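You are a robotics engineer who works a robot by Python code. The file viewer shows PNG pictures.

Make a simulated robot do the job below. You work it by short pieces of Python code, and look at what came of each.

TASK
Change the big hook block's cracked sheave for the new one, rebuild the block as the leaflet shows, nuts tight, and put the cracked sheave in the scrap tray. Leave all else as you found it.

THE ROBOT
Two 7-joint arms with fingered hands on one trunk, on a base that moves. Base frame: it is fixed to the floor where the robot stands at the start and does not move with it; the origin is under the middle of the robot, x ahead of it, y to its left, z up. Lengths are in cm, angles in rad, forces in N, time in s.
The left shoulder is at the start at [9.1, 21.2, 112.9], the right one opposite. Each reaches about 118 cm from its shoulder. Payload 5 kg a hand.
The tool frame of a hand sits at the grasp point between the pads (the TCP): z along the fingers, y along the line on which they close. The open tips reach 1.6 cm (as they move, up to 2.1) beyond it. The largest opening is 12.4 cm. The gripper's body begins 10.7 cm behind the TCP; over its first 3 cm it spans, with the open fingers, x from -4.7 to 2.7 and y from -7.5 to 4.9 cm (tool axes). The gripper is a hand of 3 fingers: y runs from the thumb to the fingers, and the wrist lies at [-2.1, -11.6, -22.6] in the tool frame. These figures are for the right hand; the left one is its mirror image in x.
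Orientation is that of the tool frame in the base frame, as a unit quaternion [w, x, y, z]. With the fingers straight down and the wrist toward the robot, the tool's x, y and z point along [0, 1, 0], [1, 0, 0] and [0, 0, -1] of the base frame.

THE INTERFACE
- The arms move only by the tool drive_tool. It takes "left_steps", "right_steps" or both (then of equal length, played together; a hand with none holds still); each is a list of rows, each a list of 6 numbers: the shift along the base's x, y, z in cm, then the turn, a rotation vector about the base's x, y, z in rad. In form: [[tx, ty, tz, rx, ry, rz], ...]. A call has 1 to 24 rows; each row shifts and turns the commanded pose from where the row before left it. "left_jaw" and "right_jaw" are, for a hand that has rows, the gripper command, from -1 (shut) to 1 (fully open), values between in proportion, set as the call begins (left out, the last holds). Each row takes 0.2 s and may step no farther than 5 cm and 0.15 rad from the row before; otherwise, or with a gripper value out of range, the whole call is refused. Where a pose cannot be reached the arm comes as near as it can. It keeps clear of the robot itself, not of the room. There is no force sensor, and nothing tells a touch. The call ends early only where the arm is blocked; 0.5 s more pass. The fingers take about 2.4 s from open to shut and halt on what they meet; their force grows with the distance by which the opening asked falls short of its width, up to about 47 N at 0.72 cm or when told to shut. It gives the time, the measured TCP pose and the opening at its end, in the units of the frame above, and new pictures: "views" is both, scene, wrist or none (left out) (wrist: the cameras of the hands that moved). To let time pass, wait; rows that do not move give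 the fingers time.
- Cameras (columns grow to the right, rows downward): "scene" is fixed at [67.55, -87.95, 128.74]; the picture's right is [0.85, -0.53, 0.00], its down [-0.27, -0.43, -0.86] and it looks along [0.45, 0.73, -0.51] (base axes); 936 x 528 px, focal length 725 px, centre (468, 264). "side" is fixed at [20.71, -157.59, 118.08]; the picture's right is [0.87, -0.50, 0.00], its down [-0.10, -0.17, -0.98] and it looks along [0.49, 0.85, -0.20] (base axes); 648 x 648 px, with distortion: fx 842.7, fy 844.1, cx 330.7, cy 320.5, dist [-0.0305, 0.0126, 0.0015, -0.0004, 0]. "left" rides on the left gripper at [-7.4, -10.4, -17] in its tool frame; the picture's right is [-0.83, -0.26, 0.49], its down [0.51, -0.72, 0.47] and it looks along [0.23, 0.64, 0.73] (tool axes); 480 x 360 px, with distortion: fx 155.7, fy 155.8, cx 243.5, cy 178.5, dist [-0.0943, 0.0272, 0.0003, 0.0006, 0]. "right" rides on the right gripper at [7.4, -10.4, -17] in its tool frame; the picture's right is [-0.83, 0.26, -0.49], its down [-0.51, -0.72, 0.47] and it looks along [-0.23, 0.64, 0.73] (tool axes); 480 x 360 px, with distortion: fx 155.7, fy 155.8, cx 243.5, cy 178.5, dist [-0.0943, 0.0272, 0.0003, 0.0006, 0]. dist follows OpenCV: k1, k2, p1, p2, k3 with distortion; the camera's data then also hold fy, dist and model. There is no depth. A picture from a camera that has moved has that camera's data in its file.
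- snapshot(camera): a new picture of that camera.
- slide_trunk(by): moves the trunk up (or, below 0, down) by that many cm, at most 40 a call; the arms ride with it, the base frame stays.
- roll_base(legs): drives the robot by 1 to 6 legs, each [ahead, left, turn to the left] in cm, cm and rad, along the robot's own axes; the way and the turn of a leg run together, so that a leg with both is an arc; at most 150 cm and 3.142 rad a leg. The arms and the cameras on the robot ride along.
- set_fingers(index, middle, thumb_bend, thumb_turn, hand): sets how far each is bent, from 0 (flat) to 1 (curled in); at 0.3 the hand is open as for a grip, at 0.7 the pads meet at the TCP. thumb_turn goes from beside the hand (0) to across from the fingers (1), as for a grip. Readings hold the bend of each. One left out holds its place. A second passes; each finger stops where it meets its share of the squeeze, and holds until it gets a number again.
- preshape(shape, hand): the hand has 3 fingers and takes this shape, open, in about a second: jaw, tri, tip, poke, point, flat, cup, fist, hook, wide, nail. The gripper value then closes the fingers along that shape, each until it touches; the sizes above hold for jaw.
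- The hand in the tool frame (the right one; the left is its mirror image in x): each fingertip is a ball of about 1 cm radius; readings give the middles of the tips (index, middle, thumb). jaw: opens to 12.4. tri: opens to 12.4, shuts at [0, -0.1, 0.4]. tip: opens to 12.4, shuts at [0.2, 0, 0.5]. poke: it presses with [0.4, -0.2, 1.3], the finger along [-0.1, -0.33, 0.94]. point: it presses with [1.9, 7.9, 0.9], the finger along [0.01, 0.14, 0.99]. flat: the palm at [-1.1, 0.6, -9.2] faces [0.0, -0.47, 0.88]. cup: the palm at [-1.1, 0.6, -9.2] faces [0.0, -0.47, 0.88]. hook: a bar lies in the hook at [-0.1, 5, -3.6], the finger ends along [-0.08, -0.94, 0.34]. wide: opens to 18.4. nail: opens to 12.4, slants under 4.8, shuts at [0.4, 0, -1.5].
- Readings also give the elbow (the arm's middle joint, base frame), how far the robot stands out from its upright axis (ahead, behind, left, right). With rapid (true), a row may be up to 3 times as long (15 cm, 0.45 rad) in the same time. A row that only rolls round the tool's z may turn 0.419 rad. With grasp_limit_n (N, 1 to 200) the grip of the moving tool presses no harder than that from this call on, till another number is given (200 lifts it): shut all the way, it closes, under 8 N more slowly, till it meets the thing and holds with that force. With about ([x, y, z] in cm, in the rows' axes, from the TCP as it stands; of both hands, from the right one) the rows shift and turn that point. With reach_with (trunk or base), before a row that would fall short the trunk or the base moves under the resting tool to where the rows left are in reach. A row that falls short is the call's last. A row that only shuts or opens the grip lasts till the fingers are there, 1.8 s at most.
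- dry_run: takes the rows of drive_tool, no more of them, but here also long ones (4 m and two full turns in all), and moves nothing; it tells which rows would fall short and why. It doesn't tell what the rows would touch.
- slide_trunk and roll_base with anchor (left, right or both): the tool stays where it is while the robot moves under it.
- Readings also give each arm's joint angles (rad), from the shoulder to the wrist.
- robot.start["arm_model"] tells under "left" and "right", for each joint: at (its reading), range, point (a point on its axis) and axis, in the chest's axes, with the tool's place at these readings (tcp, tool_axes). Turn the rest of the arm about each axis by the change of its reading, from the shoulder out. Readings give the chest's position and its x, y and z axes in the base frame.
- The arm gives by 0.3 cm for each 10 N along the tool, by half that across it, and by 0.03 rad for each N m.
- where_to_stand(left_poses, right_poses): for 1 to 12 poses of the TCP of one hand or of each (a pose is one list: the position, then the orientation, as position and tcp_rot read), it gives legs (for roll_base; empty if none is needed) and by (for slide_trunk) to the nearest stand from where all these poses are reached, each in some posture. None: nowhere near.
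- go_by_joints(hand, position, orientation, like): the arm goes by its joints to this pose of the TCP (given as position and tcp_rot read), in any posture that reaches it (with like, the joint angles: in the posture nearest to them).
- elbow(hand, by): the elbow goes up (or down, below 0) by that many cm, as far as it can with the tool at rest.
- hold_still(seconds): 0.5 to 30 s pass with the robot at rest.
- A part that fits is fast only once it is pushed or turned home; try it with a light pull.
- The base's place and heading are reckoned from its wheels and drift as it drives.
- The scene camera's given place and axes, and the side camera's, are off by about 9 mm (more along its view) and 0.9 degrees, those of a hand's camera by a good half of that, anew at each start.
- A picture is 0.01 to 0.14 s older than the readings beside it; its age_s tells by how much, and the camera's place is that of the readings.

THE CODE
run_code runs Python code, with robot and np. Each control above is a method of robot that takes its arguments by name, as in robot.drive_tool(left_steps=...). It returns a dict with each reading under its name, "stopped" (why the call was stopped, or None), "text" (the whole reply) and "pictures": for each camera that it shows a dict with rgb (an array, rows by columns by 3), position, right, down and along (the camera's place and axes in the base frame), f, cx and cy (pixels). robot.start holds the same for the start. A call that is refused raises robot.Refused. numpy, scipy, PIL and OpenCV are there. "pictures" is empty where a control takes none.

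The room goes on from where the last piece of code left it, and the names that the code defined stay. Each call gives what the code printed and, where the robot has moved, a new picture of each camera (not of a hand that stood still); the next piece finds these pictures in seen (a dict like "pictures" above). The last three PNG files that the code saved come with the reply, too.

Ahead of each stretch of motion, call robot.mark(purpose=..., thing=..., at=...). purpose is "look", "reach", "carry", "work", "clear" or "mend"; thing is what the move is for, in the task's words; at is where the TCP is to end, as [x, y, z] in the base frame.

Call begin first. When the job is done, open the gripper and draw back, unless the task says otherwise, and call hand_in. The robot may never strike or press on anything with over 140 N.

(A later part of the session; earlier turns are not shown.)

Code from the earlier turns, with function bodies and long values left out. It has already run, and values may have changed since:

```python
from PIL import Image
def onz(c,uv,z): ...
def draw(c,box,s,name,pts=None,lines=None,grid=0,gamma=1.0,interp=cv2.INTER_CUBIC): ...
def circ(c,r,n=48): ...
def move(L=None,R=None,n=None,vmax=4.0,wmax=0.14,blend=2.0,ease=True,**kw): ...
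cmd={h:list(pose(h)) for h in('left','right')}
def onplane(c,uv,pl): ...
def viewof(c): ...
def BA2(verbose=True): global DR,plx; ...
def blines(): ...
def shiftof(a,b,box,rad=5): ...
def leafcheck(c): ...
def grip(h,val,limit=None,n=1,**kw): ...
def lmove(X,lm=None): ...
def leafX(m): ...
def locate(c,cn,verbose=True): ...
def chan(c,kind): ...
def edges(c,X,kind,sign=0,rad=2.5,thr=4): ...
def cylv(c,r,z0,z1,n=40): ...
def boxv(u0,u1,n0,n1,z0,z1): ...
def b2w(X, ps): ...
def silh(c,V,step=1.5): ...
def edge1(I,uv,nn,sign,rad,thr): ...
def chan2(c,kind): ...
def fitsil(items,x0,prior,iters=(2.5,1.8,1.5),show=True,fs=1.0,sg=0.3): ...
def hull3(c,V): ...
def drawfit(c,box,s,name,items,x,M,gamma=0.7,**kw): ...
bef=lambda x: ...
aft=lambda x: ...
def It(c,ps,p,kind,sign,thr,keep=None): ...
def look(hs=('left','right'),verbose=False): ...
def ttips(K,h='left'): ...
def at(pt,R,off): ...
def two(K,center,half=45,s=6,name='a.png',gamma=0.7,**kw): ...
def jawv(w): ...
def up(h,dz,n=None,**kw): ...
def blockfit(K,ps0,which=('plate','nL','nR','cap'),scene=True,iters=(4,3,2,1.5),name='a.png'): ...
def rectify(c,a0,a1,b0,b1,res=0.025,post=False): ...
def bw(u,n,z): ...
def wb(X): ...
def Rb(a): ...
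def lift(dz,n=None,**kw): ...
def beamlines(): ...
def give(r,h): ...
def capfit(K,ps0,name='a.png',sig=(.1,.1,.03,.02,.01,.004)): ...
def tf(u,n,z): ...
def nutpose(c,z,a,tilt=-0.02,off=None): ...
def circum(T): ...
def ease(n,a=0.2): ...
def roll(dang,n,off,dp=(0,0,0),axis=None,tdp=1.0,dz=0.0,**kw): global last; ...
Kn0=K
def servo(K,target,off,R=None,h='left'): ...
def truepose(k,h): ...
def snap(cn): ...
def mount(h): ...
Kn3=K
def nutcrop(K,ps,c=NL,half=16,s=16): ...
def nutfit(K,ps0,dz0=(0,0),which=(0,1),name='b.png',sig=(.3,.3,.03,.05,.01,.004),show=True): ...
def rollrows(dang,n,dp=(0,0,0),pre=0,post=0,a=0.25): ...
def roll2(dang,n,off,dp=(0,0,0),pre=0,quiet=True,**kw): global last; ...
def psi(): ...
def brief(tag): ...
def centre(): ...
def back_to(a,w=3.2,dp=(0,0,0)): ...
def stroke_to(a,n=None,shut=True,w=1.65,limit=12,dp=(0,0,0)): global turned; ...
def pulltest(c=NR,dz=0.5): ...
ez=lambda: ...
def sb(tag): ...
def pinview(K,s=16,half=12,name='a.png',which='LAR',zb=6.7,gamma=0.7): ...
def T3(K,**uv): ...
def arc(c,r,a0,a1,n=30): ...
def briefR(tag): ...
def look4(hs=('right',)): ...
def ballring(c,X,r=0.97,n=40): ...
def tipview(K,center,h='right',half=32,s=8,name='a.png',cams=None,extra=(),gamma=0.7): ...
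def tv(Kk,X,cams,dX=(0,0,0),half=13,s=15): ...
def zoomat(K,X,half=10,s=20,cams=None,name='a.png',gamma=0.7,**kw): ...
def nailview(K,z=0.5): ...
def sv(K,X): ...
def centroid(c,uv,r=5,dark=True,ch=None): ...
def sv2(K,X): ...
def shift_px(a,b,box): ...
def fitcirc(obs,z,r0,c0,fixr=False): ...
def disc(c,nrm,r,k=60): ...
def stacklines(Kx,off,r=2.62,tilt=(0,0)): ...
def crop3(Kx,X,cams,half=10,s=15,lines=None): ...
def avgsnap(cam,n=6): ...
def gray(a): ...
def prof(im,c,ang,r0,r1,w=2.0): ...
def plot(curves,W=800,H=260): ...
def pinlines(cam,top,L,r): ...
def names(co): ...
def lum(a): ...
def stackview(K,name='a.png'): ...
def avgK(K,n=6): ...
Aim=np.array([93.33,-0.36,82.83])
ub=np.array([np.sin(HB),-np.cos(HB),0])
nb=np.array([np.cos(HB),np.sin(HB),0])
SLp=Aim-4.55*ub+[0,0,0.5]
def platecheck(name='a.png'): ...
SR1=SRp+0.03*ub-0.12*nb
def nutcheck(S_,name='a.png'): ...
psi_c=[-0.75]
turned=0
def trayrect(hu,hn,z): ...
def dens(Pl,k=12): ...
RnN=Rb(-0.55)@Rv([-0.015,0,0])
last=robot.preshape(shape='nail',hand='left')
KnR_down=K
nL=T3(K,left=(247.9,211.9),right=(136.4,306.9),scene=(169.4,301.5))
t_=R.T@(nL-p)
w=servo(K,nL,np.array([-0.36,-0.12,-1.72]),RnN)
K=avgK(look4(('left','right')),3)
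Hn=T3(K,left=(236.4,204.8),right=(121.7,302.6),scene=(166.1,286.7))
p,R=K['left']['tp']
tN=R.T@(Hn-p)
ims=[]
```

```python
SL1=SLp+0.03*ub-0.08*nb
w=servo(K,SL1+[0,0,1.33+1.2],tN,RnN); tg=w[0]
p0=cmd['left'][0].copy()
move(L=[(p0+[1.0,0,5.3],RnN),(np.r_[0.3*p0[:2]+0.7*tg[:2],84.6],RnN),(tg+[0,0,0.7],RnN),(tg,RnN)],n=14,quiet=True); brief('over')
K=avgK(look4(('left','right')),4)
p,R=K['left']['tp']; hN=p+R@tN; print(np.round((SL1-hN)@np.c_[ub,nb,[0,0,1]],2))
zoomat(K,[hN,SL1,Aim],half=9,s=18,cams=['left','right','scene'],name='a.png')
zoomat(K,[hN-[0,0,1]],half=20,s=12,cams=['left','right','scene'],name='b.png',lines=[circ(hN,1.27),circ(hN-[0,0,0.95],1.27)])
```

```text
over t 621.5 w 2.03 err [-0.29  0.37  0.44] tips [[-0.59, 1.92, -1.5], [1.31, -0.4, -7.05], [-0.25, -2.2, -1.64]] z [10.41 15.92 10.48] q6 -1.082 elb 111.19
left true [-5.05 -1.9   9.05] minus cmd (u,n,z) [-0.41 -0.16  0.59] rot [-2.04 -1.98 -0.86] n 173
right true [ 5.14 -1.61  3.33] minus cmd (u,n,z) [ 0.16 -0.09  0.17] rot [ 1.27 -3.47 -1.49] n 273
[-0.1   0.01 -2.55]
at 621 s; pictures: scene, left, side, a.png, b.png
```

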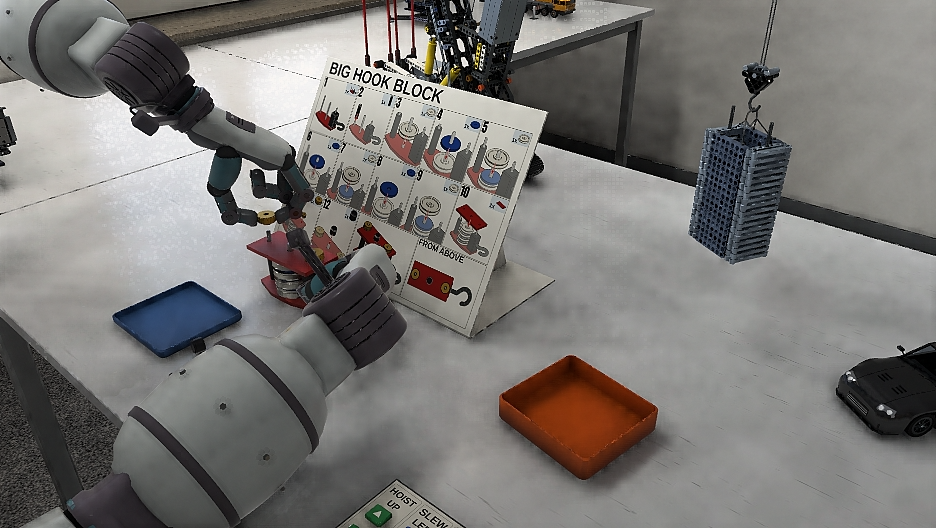

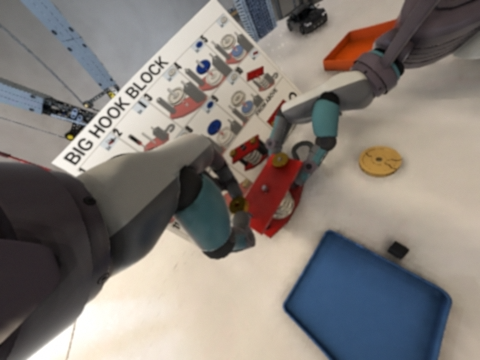

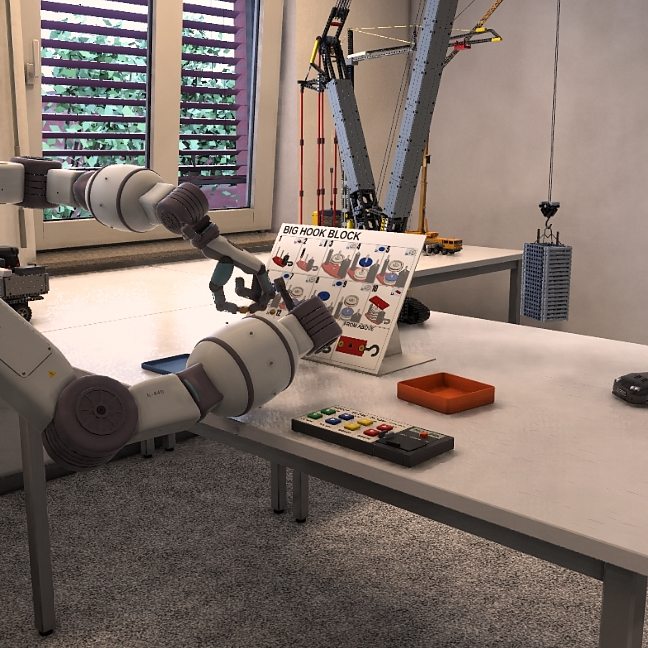

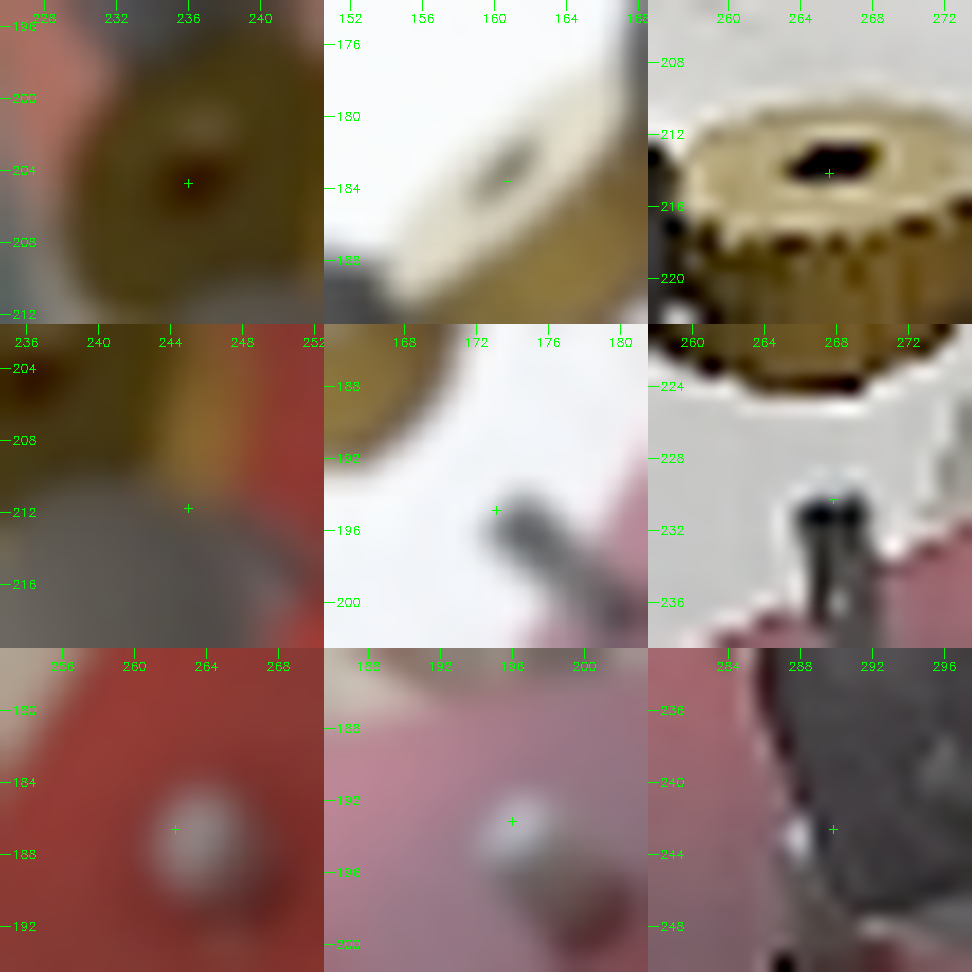

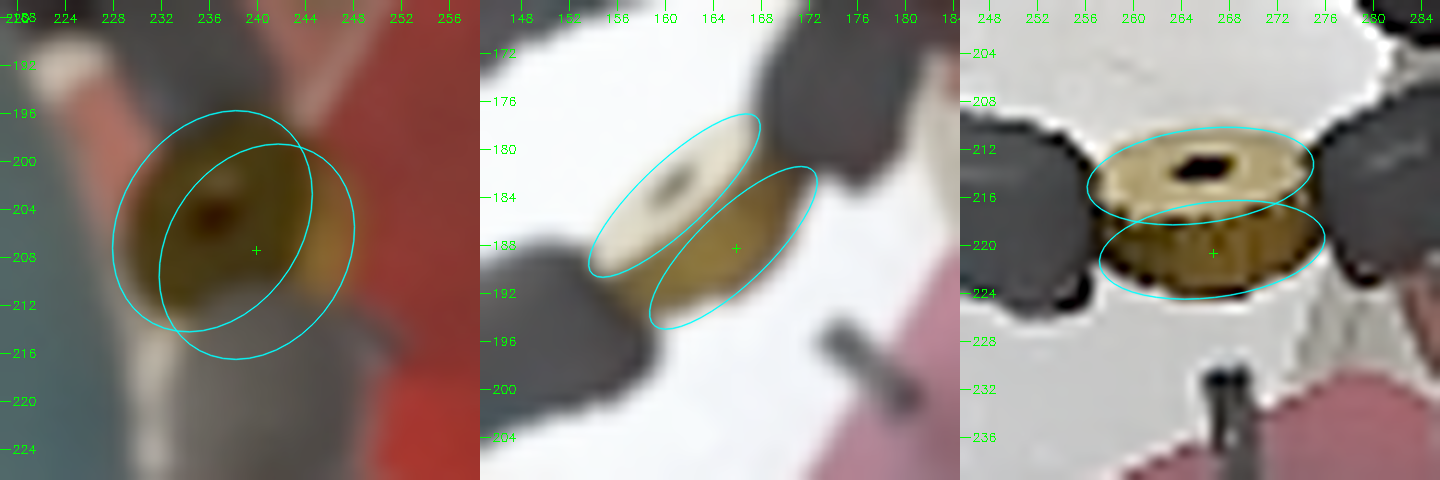

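```python
Hn=T3(K,left=(236.3,204.7),right=(160.7,183.0),scene=(265.7,213.6)); p,R=K['left']['tp']; tN=R.T@(Hn-p); print('tool',tN)
Ax=T3(K,left=(263.3,187.2),right=(195.9,193.5)); print((Ax-Aim)@np.c_[ub,nb,[0,0,1]])
for z in (83.25,83.3,83.35):
    for c,uv in(('right',(173.6,195.3)),('scene',(267.7,230.2))):
        X=onz(K[c],uv,z); print(z,c,np.round((X-SLp)@np.c_[ub,nb],2),np.round((X-Hn)@np.c_[ub,nb],2))
```

```text
[91.75  3.74 85.93] blk [-4.74 -0.94 10.77] [[-0.4, -0.4], [-0.1, 0.3], [-0.0, 0.2]]
tool [-0.26  0.02 -1.73]
[93.23 -0.4  82.79] blk [-0.33 -0.67  7.66] [[-0.4, -0.3], [-0.0, 0.5]]
[ 0.01 -0.11 -0.04]
83.25 right [ 0.1  -0.11] [-0.06 -0.02]
83.25 scene [-0.12  0.01] [-0.28  0.1 ]
83.3 right [ 0.2  -0.16] [ 0.04 -0.08]
83.3 scene [-0.04 -0.05] [-0.2   0.04]
83.35 right [ 0.31 -0.22] [ 0.15 -0.13]
83.35 scene [ 0.05 -0.1 ] [-0.11 -0.02]
at 621 s; pictures: none, as the robot has not moved
```

```python
SL1=SLp+0.01*ub-0.08*nb
move(L=[(cmd['left'][0]-0.13*ub+0.01*nb+[0,0,-1.12],RnN)],n=4,quiet=True); brief('tip')
K=nutcheck(SL1)
```

```text
tip t 622.6 w 1.93 err [-0.3   0.39  0.52] tips [[-0.51, 1.77, -1.59], [1.28, -0.35, -7.11], [-0.33, -2.11, -1.61]] z [ 9.46 14.94  9.41] q6 -1.073 elb 110.53
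left true [-5.25 -1.83  8.01] minus cmd (u,n,z) [-0.49 -0.1   0.67] rot [-1.6  -2.12 -0.77] n 176
right true [ 5.14 -1.61  3.33] minus cmd (u,n,z) [ 0.16 -0.08  0.17] rot [ 1.75 -3.85 -2.14] n 274
stud - nut top [ 0.05 -0.07 -1.56]
at 623 s; pictures: scene, left, side, a.png
```

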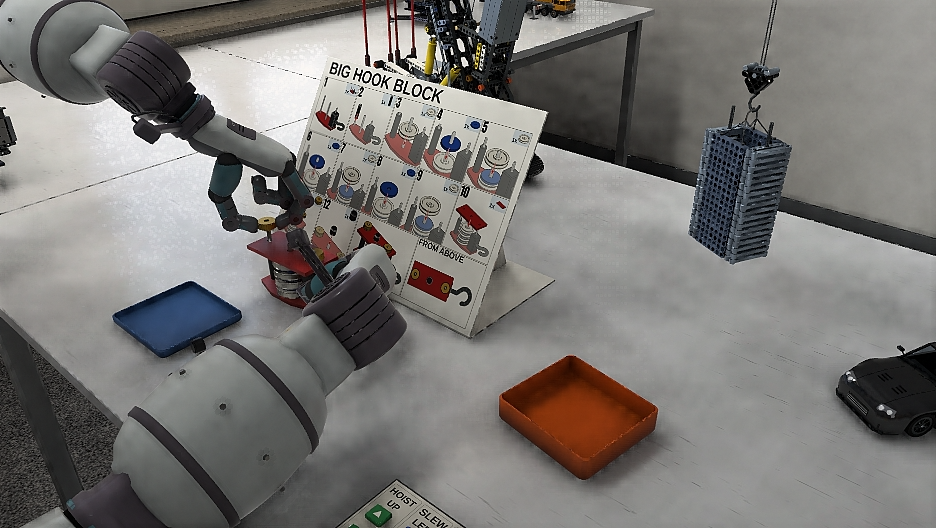

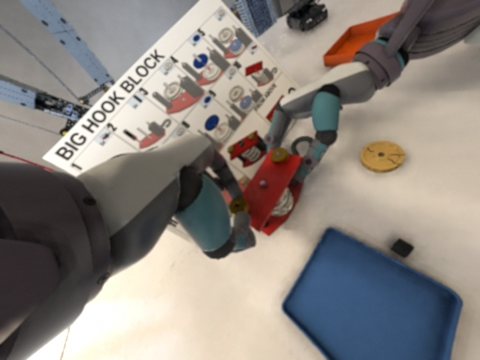

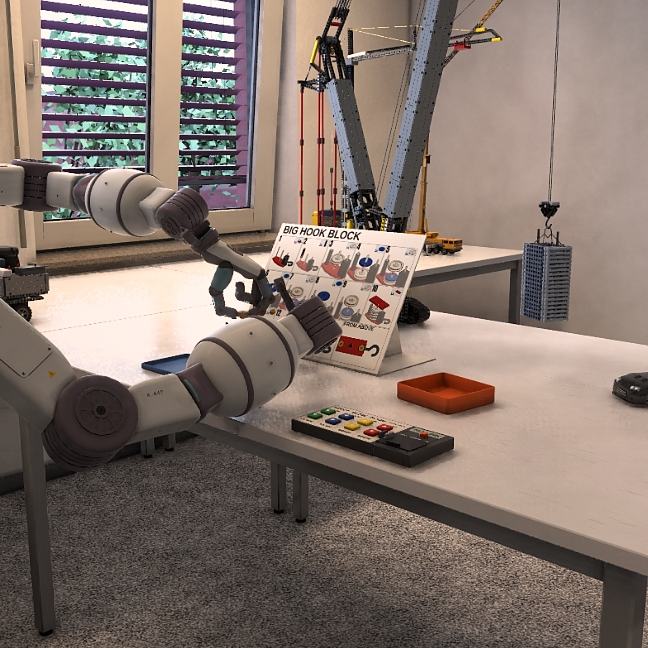

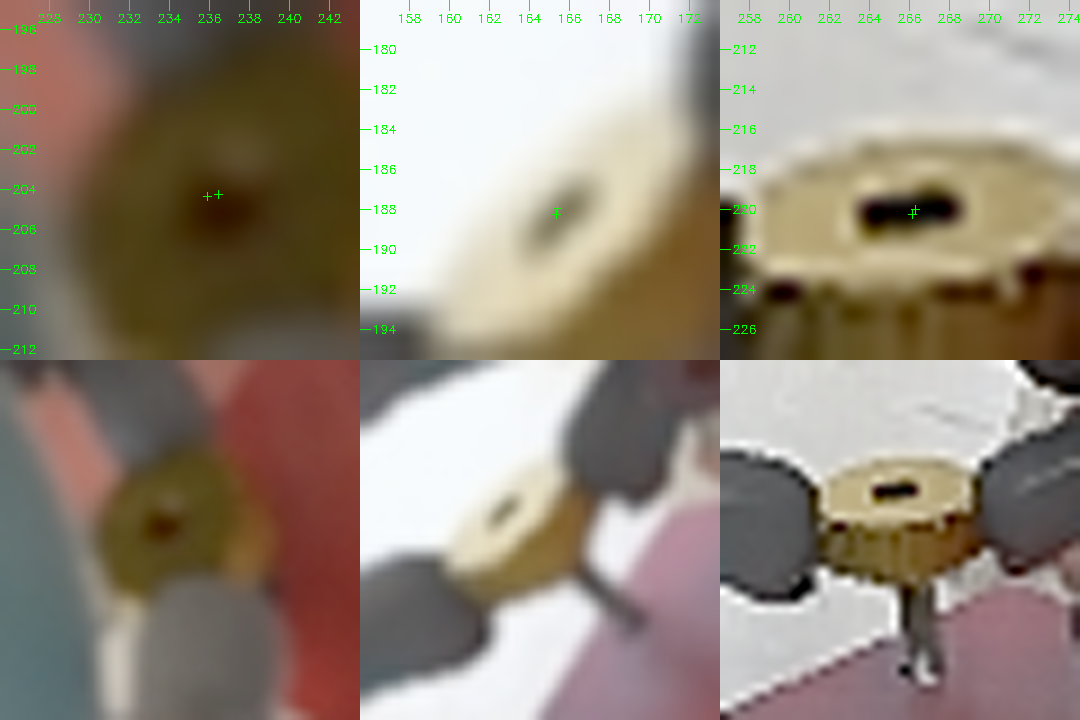

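```python
move(L=[(cmd['left'][0]+0.04*ub-0.02*nb+[0,0,-0.65],RnN)],n=3,quiet=True); brief('d1')
if last['left_position'][2]-cmd['left'][0][2]<0.68:
    up('left',-0.62,n=3,quiet=True); brief('d2')
K=nutcheck(SL1); print(cmd['left'][0])
p0,R_=cmd['left']
for a in (1.2,1.0,0.8):
    d=a+0.55
    r=robot.dry_run(left_steps=[[0,0,0,0,0,d/8]]*8); print(a,r['text'][:300])
```

```text
d1 t 623.5 w 1.93 err [-0.21  0.28  0.63] tips [[-0.51, 1.77, -1.59], [1.28, -0.35, -7.11], [-0.33, -2.11, -1.61]] z [ 8.92 14.4   8.87] q6 -1.07 elb 110.3
d2 t 624.5 w 1.89 err [-0.39  0.47  0.54] tips [[-0.51, 1.77, -1.59], [1.28, -0.35, -7.11], [-0.33, -2.11, -1.61]] z [ 8.21 13.69  8.16] q6 -1.065 elb 109.7
left true [-5.19 -1.85  6.65] minus cmd (u,n,z) [-0.47 -0.1   0.59] rot [-1.59 -3.18 -0.37] n 201
right true [ 5.14 -1.62  3.32] minus cmd (u,n,z) [ 0.16 -0.09  0.16] rot [ 1.9  -3.62 -0.98] n 270
stud - nut top [-0.   -0.04 -0.2 ]
[92.06  3.73 81.21]
1.2 every row is in reach
left fingertips at the last pose, as now bent (base frame): [[92.4, 5.8, 83.3], [90.5, 3.8, 88.9], [91.9, 1.9, 83.3]]
1.0 every row is in reach
left fingertips at the last pose, as now bent (base frame): [[92.8, 5.7, 83.3], [90.5, 4.1, 88.9], [91.4, 1.9, 83.3]]
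0.8 every row is in reach
left fingertips at the last pose, as now bent (base frame): [[93.0, 5.5, 83.3], [90.5, 4.4, 88.9], [91.0, 2.0, 83.3]]
at 624 s; pictures: scene, left, side, a.png
```

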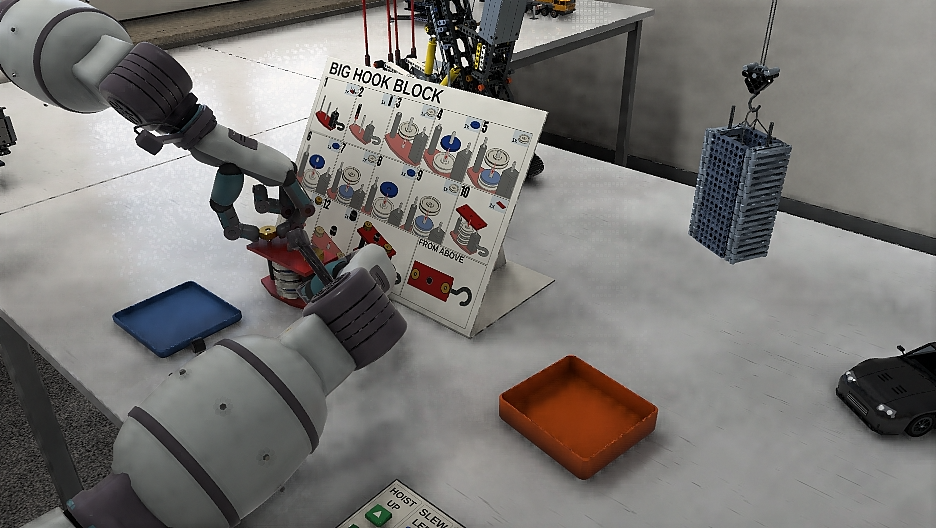

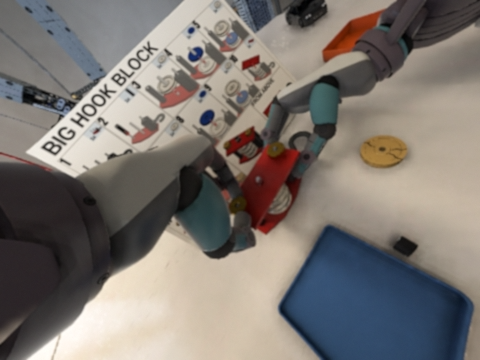

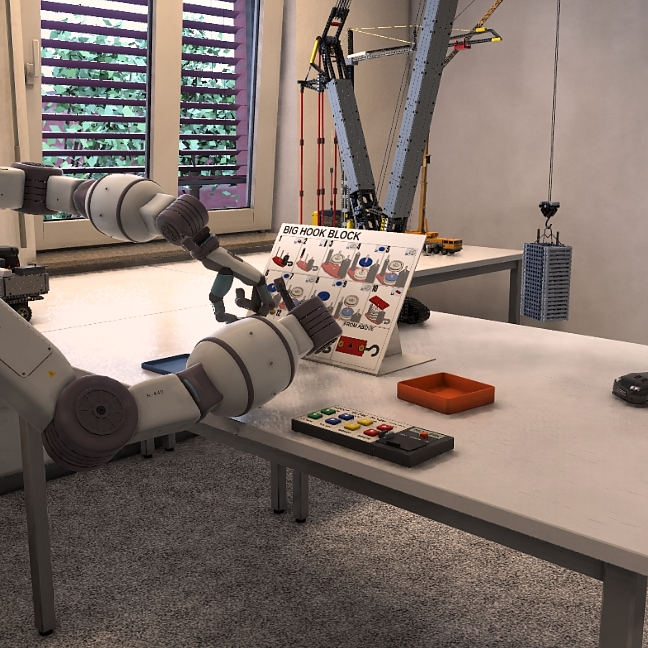

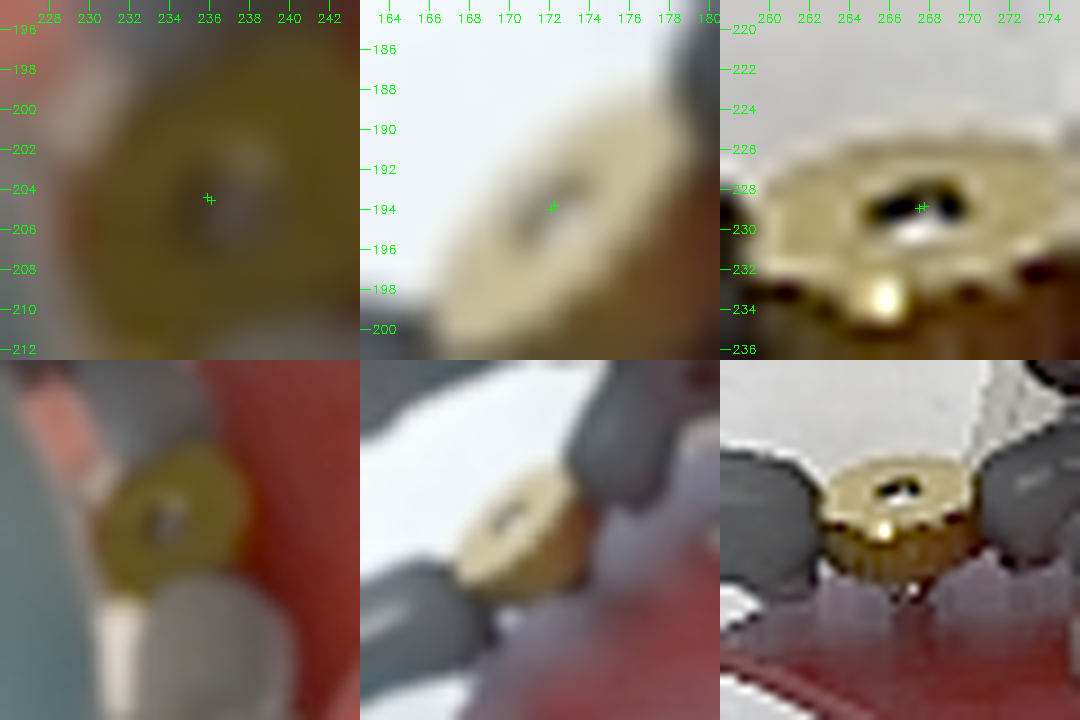

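```python
NOc=np.array([-0.3,0.0,-1.5])
def zread(): return last['left_position'][2]
def nstroke(a,shut=True,w=1.5,limit=12,rate=0.22):
    global turned
    d=a-psi_c[0]; psi_c[0]=a; turned+=d
    if shut:
        grip('left',jawv(w),limit=limit,quiet=True)
        if last['left_grip_width']>2.3: grip('left',jawv(w),limit=limit,quiet=True)
    return roll2(d,max(4,int(abs(d)/rate)+1),NOc)
def nback(a,w=3.0,dp=(0,0,0)):
    d=a-psi_c[0]; psi_c[0]=a
    return roll2(d,max(5,int(abs(d)/0.25)+1),NOc,dp=dp,pre=2,left_jaw=jawv(w))
def nb_(tag):
    r=last; print(tag,'t',r['t'],'w',r['left_grip_width'],'z',r['left_position'][2],'err',np.round(np.array(r['left_position'])-cmd['left'][0],2),'tips',r['left_fingertips'][0],r['left_fingertips'][2],'q6',r['left_joint angles'][5],'elb',r['left_elbow'][2],'Rw',r['right_grip_width'],r['stopped'])
robot.mark(purpose='work',thing='second nut (screw it on)',at=[float(v) for v in cmd['left'][0]-[0,0,0.2]])
psi_c=[-0.55]; turned=0; B0,B1=-1.15,0.95
up('left',-0.18,n=1,quiet=True); nb_('press')
nstroke(B0,shut=False); nb_('stroke')
for i in range(3):
    r=nback(B1); nb_('back')
    if r['stopped']: break
    r=nstroke(B0 if i<2 else -0.55); nb_('stroke')
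    if r['stopped'] or not 1.6<r['left_grip_width']<2.4: break
K=nutcheck(SL1); print(turned/2/np.pi)
```

```text
press t 624.8 w 1.89 z 81.72 err [-0.42  0.43  0.69] tips [-0.51, 1.77, -1.59] [-0.33, -2.11, -1.61] q6 -1.065 elb 109.38 Rw 2.43 None
stroke t 626.0 w 1.9 z 81.53 err [-0.34  0.42  0.5 ] tips [-0.51, 1.77, -1.59] [-0.33, -2.11, -1.61] q6 -0.784 elb 110.13 Rw 2.43 None
back t 629.5 w 2.99 z 81.62 err [-0.33  0.27  0.59] tips [-0.42, 2.45, -1.4] [-0.27, -2.58, -1.61] q6 -1.932 elb 109.77 Rw 2.42 None
stroke t 633.3 w 1.98 z 81.47 err [-0.29  0.41  0.44] tips [-0.5, 1.86, -1.52] [-0.19, -2.25, -1.68] q6 -0.686 elb 113.88 Rw 2.42 None
back t 636.8 w 2.95 z 81.6 err [-0.26  0.38  0.57] tips [-0.37, 2.49, -1.47] [-0.32, -2.5, -1.75] q6 -1.85 elb 113.18 Rw 2.42 None
stroke t 640.5 w 1.9 z 81.59 err [-0.24  0.46  0.56] tips [-0.51, 1.77, -1.44] [-0.27, -2.18, -1.67] q6 -0.609 elb 117.03 Rw 2.31 None
back t 644.0 w 3.06 z 81.6 err [-0.22  0.45  0.57] tips [-0.3, 2.54, -1.48] [-0.26, -2.63, -1.61] q6 -1.836 elb 113.96 Rw 2.31 None
stroke t 647.1 w 1.75 z 81.47 err [-0.39  0.3   0.44] tips [-0.48, 1.74, -1.51] [-0.34, -2.08, -1.64] q6 -0.927 elb 117.15 Rw 2.26 None
left true [-5.11 -2.02  6.5 ] minus cmd (u,n,z) [-0.39 -0.27  0.62] rot [ 9.2  -5.95  2.97] n 200
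right true [ 5.   -1.6   3.29] minus cmd (u,n,z) [ 0.02 -0.08  0.13] rot [ 1.02 -3.72 -3.91] n 270
stud - nut top [-0.1   0.14 -0.05]
-1.0026761414789405
at 647 s; pictures: scene, side, a.png
```

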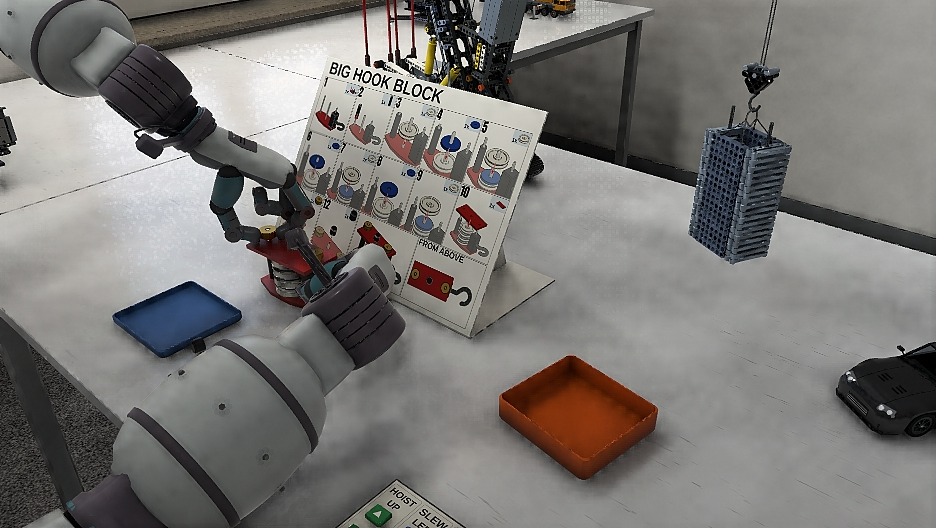

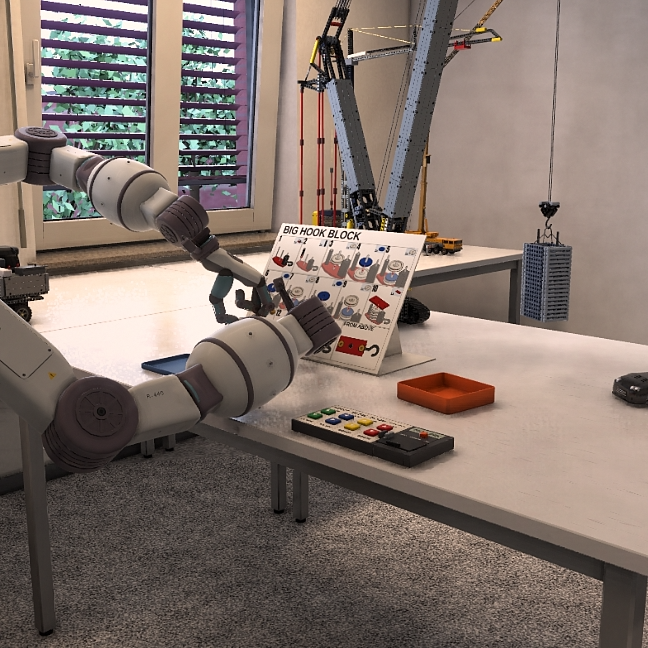

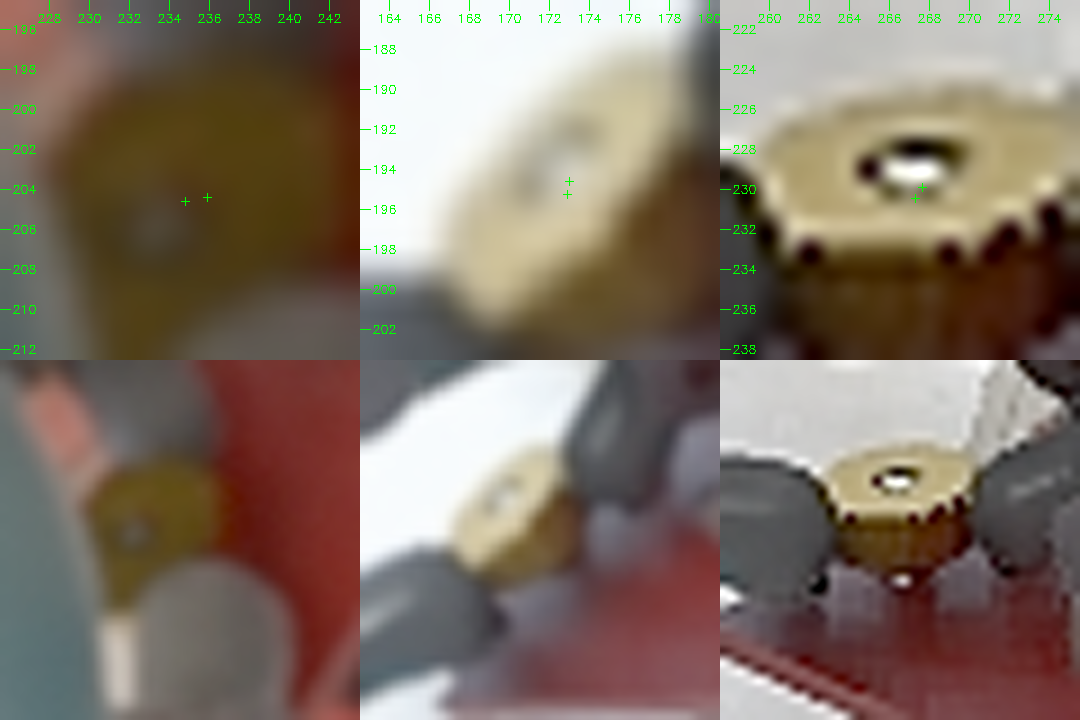

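```python
Hn=T3(K,left=(233.4,205.3),right=(172.2,193.5),scene=(267.2,228.9)); p,R=K['left']['tp']; print('tool',R.T@(Hn-p),(Hn-SL1)@np.c_[ub,nb,[0,0,1]])
zoomat(K,[Aim,SR1],half=9,s=18,cams=['left','right','scene'],name='a.png')
Image.fromarray(np.vstack([two({k:Kx[k] for k in('left','right','scene')},Aim-[0,0,3.5],half=50,s=5,name=None,gamma=0.6) for Kx in (KnR_down,K)])).save('b.png')
print(last['right_fingertips'])
```

```text
[91.74  4.08 83.46] blk [-5.05 -0.84  8.3 ] [[-0.2, -0.1], [-0.0, 0.4], [0.1, -0.1]]
tool [ 0.09  0.06 -1.81] [-0.17  0.1   0.13]
[[0.91, 2.08, 0.46], [-1.68, 2.19, 0.36], [0.12, -2.25, 0.38]]
at 647 s; pictures: a.png, b.png
```

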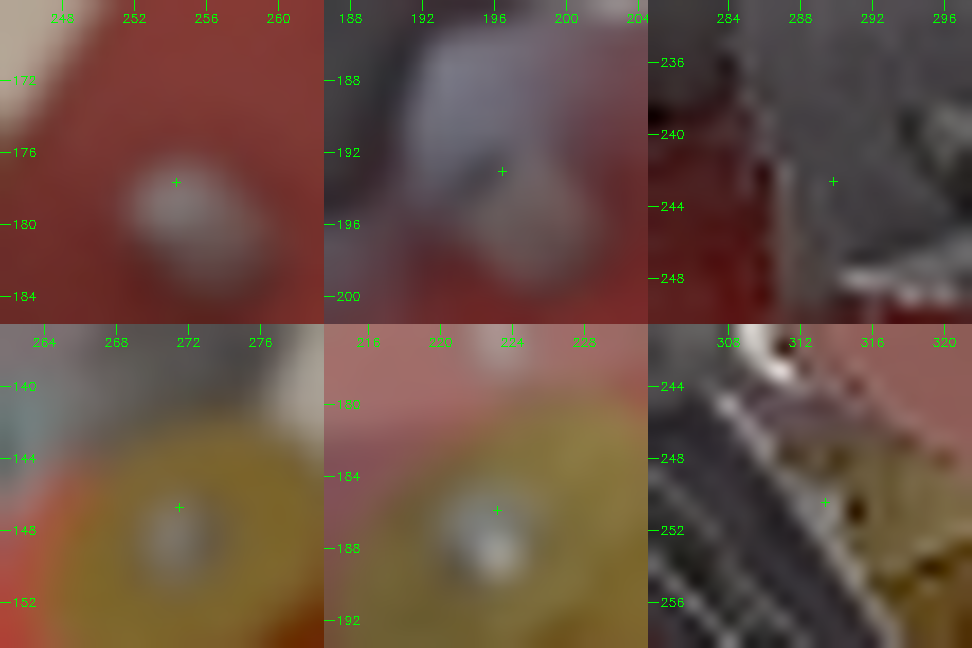

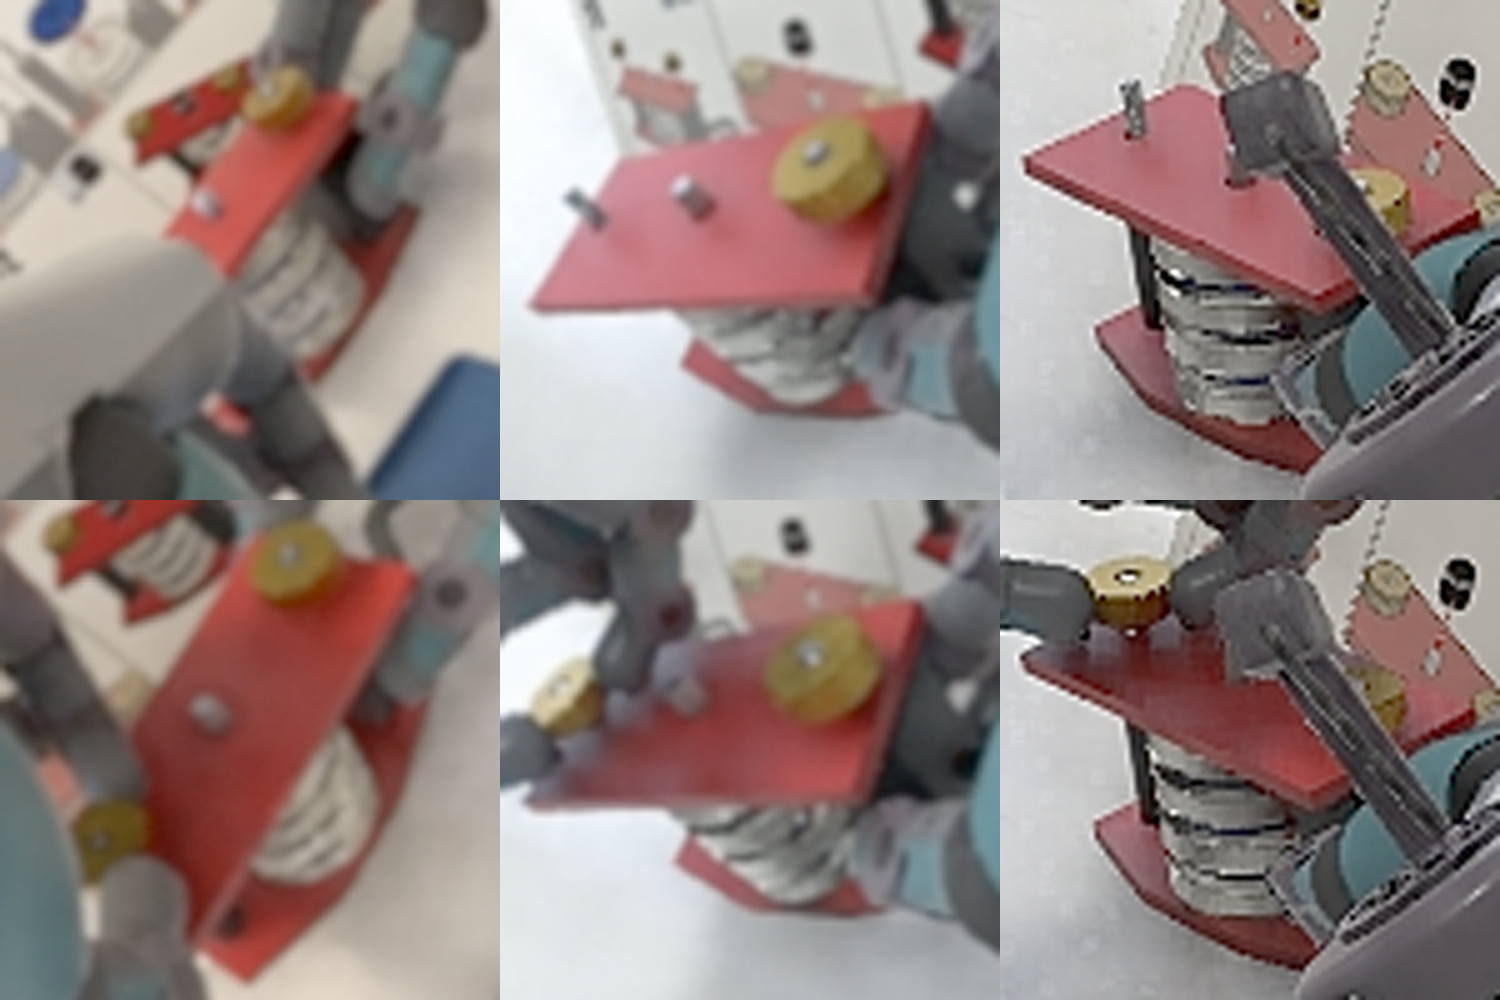

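```python
grip('left',jawv(3.0),quiet=True); nb_('open')
K=avgK(look4(('left','right')),3)
zoomat(K,[Hn],half=9,s=20,cams=['left','right','scene'],name='a.png')
p,R=K['left']['tp']
gr=np.array([p+R@np.array([x,y,-1.2]) for x in (-0.4,) for y in (-2,-1.5,0,1.5,2)])
Image.fromarray(two({'left':K['left']},Hn,half=26,s=14,name=None,gamma=0.6,pts=np.vstack([gr,ttips(K)]))).save('b.png')
```

```text
open t 648.4 w 3.1 z 81.56 err [-0.28  0.45  0.53] tips [-0.44, 2.54, -1.43] [-0.33, -2.77, -1.61] q6 -0.922 elb 117.17 Rw 2.26 None
left true [-5.2  -1.89  6.57] minus cmd (u,n,z) [-0.48 -0.14  0.69] rot [ 1.53 -5.26  7.3 ] n 204
right true [ 5.12 -1.6   3.3 ] minus cmd (u,n,z) [ 0.14 -0.08  0.14] rot [ 0.75 -3.21 -3.32] n 269
at 648 s; pictures: scene, left, side, a.png, b.png
```

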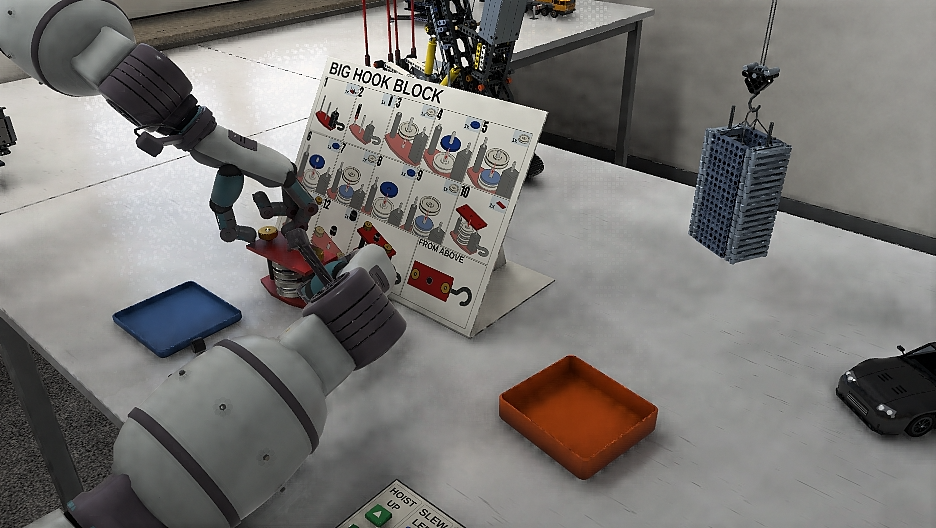

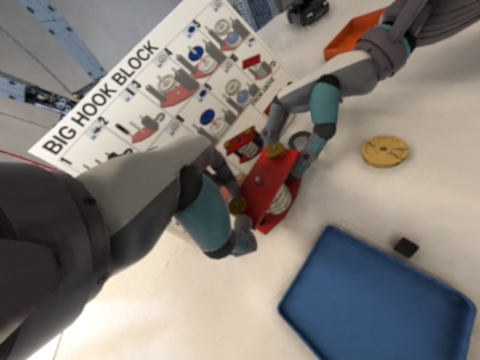

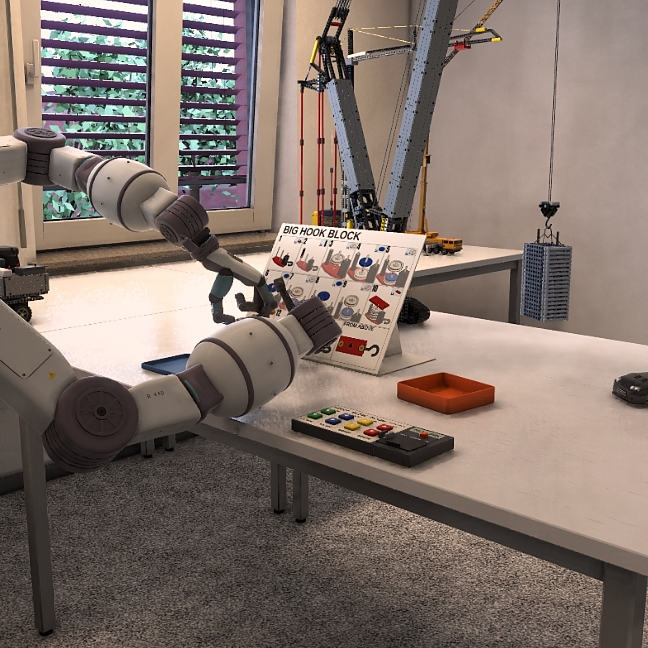

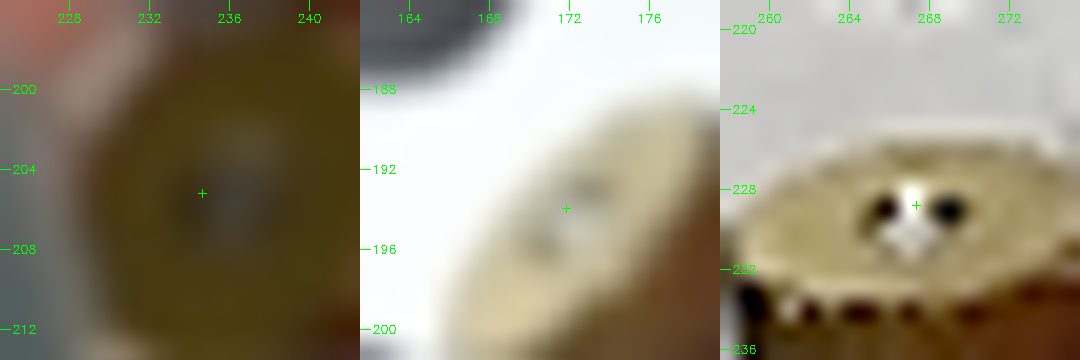

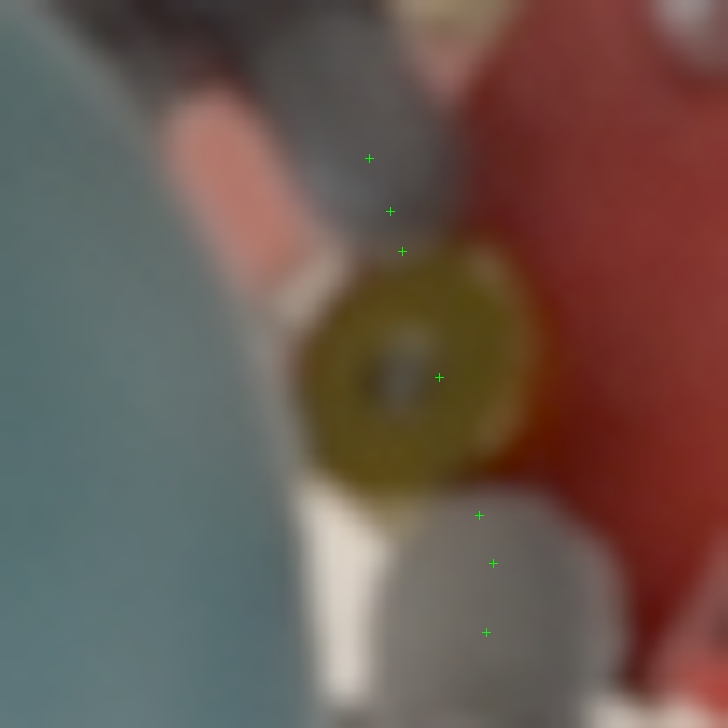

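```python
KL1=K
Hn=T3(K,left=(236.0,205.8),right=(172.0,194.5),scene=(267.3,229.2)); p,R=K['left']['tp']; print('tool',R.T@(Hn-p),(Hn-SL1)@np.c_[ub,nb,[0,0,1]])
def nutsil(Ks,c=(172,196),name='a.png'):
    a=np.hstack([draw(k['right'],(c[0]-14,c[1]-14,c[0]+16,c[1]+14),14,None,gamma=0.8,grid=4) for k in Ks])
    b=np.hstack([draw(k['scene'],(253,218,283,246),14,None,gamma=0.8,grid=4) for k in Ks])
    Image.fromarray(np.vstack([a,b])).save(name)
nutsil([KnR_down,KL1,Kn0,Kn3])
```

```text
[91.67  4.01 83.39] blk [-5.   -0.93  8.23] [[-0.5, -0.4], [-0.0, 0.2], [-0.2, 0.3]]
tool [-0.15 -0.05 -1.67] [-0.13  0.01  0.06]
at 648 s; pictures: a.png
```

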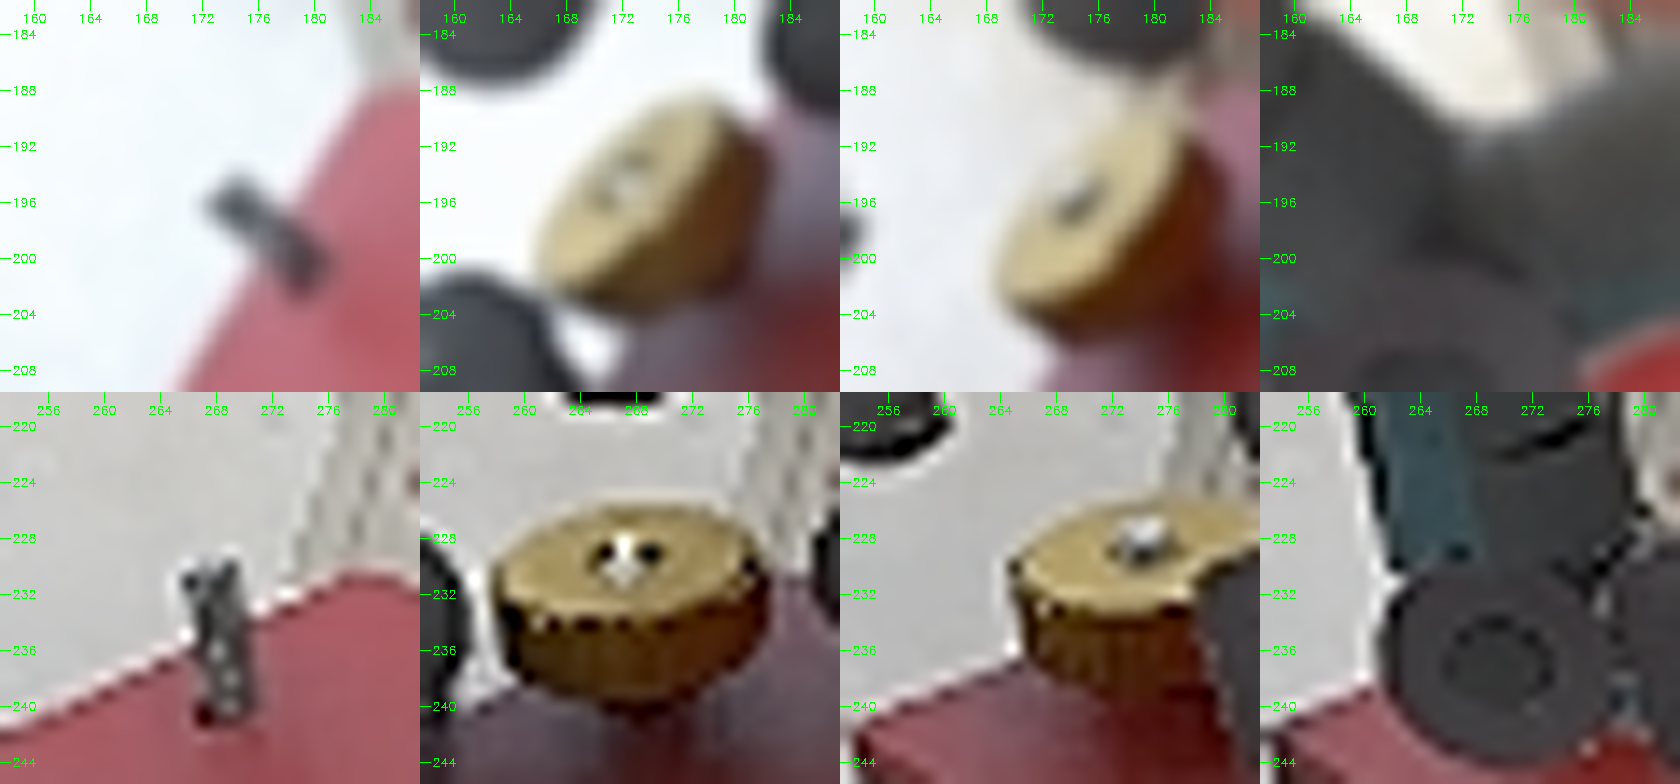

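```python
Rc=cmd['left'][1]
# new pivot: the pinch line; the hand shifts so that this point lies on the stud
NOc=np.array([-0.41,-0.06,-1.5])
dp=Rc@np.array([-0.15+0.41,-0.05+0.06,0]); dp[2]=0
for i in range(4):
    r=nback(B1,dp=dp if i==0 else (0,0,0))
    if r['stopped']: break
    r=nstroke(B0 if i<3 else -0.55); nb_('stroke')
    if r['stopped'] or not 1.6<r['left_grip_width']<2.4: break
tN=np.array([-0.41,-0.06,-1.55])
K=nutcheck(SL1); print(turned/2/np.pi); KL2=K
nutsil([KL1,KL2,Kn0],name='b.png')
```

```text
stroke t 654.7 w 1.83 z 81.45 err [-0.45  0.34  0.42] tips [-0.51, 1.95, -1.36] [-0.3, -2.09, -1.63] q6 -0.569 elb 118.71 Rw 2.26 None
stroke t 662.7 w 1.93 z 81.52 err [-0.26  0.31  0.49] tips [-0.48, 1.95, -1.5] [-0.27, -2.06, -1.72] q6 -0.557 elb 119.32 Rw 2.32 None
stroke t 670.4 w 1.98 z 81.5 err [-0.2   0.38  0.47] tips [-0.5, 1.81, -1.6] [-0.37, -2.06, -1.66] q6 -0.529 elb 120.13 Rw 2.38 None
stroke t 677.1 w 1.83 z 81.62 err [-0.14  0.42  0.59] tips [-0.49, 1.92, -1.37] [-0.34, -2.17, -1.74] q6 -0.838 elb 120.51 Rw 2.32 None
left true [-5.42 -1.58  6.48] minus cmd (u,n,z) [-0.48  0.02  0.59] rot [ 6.05 -7.9  -1.03] n 207
right true [ 5.15 -1.6   3.28] minus cmd (u,n,z) [ 0.17 -0.07  0.12] rot [-0.82 -1.12 -2.48] n 274
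stud - nut top [ 0.13 -0.16  0.16]
-2.244084697595724
at 677 s; pictures: scene, left, side, a.png, b.png
```

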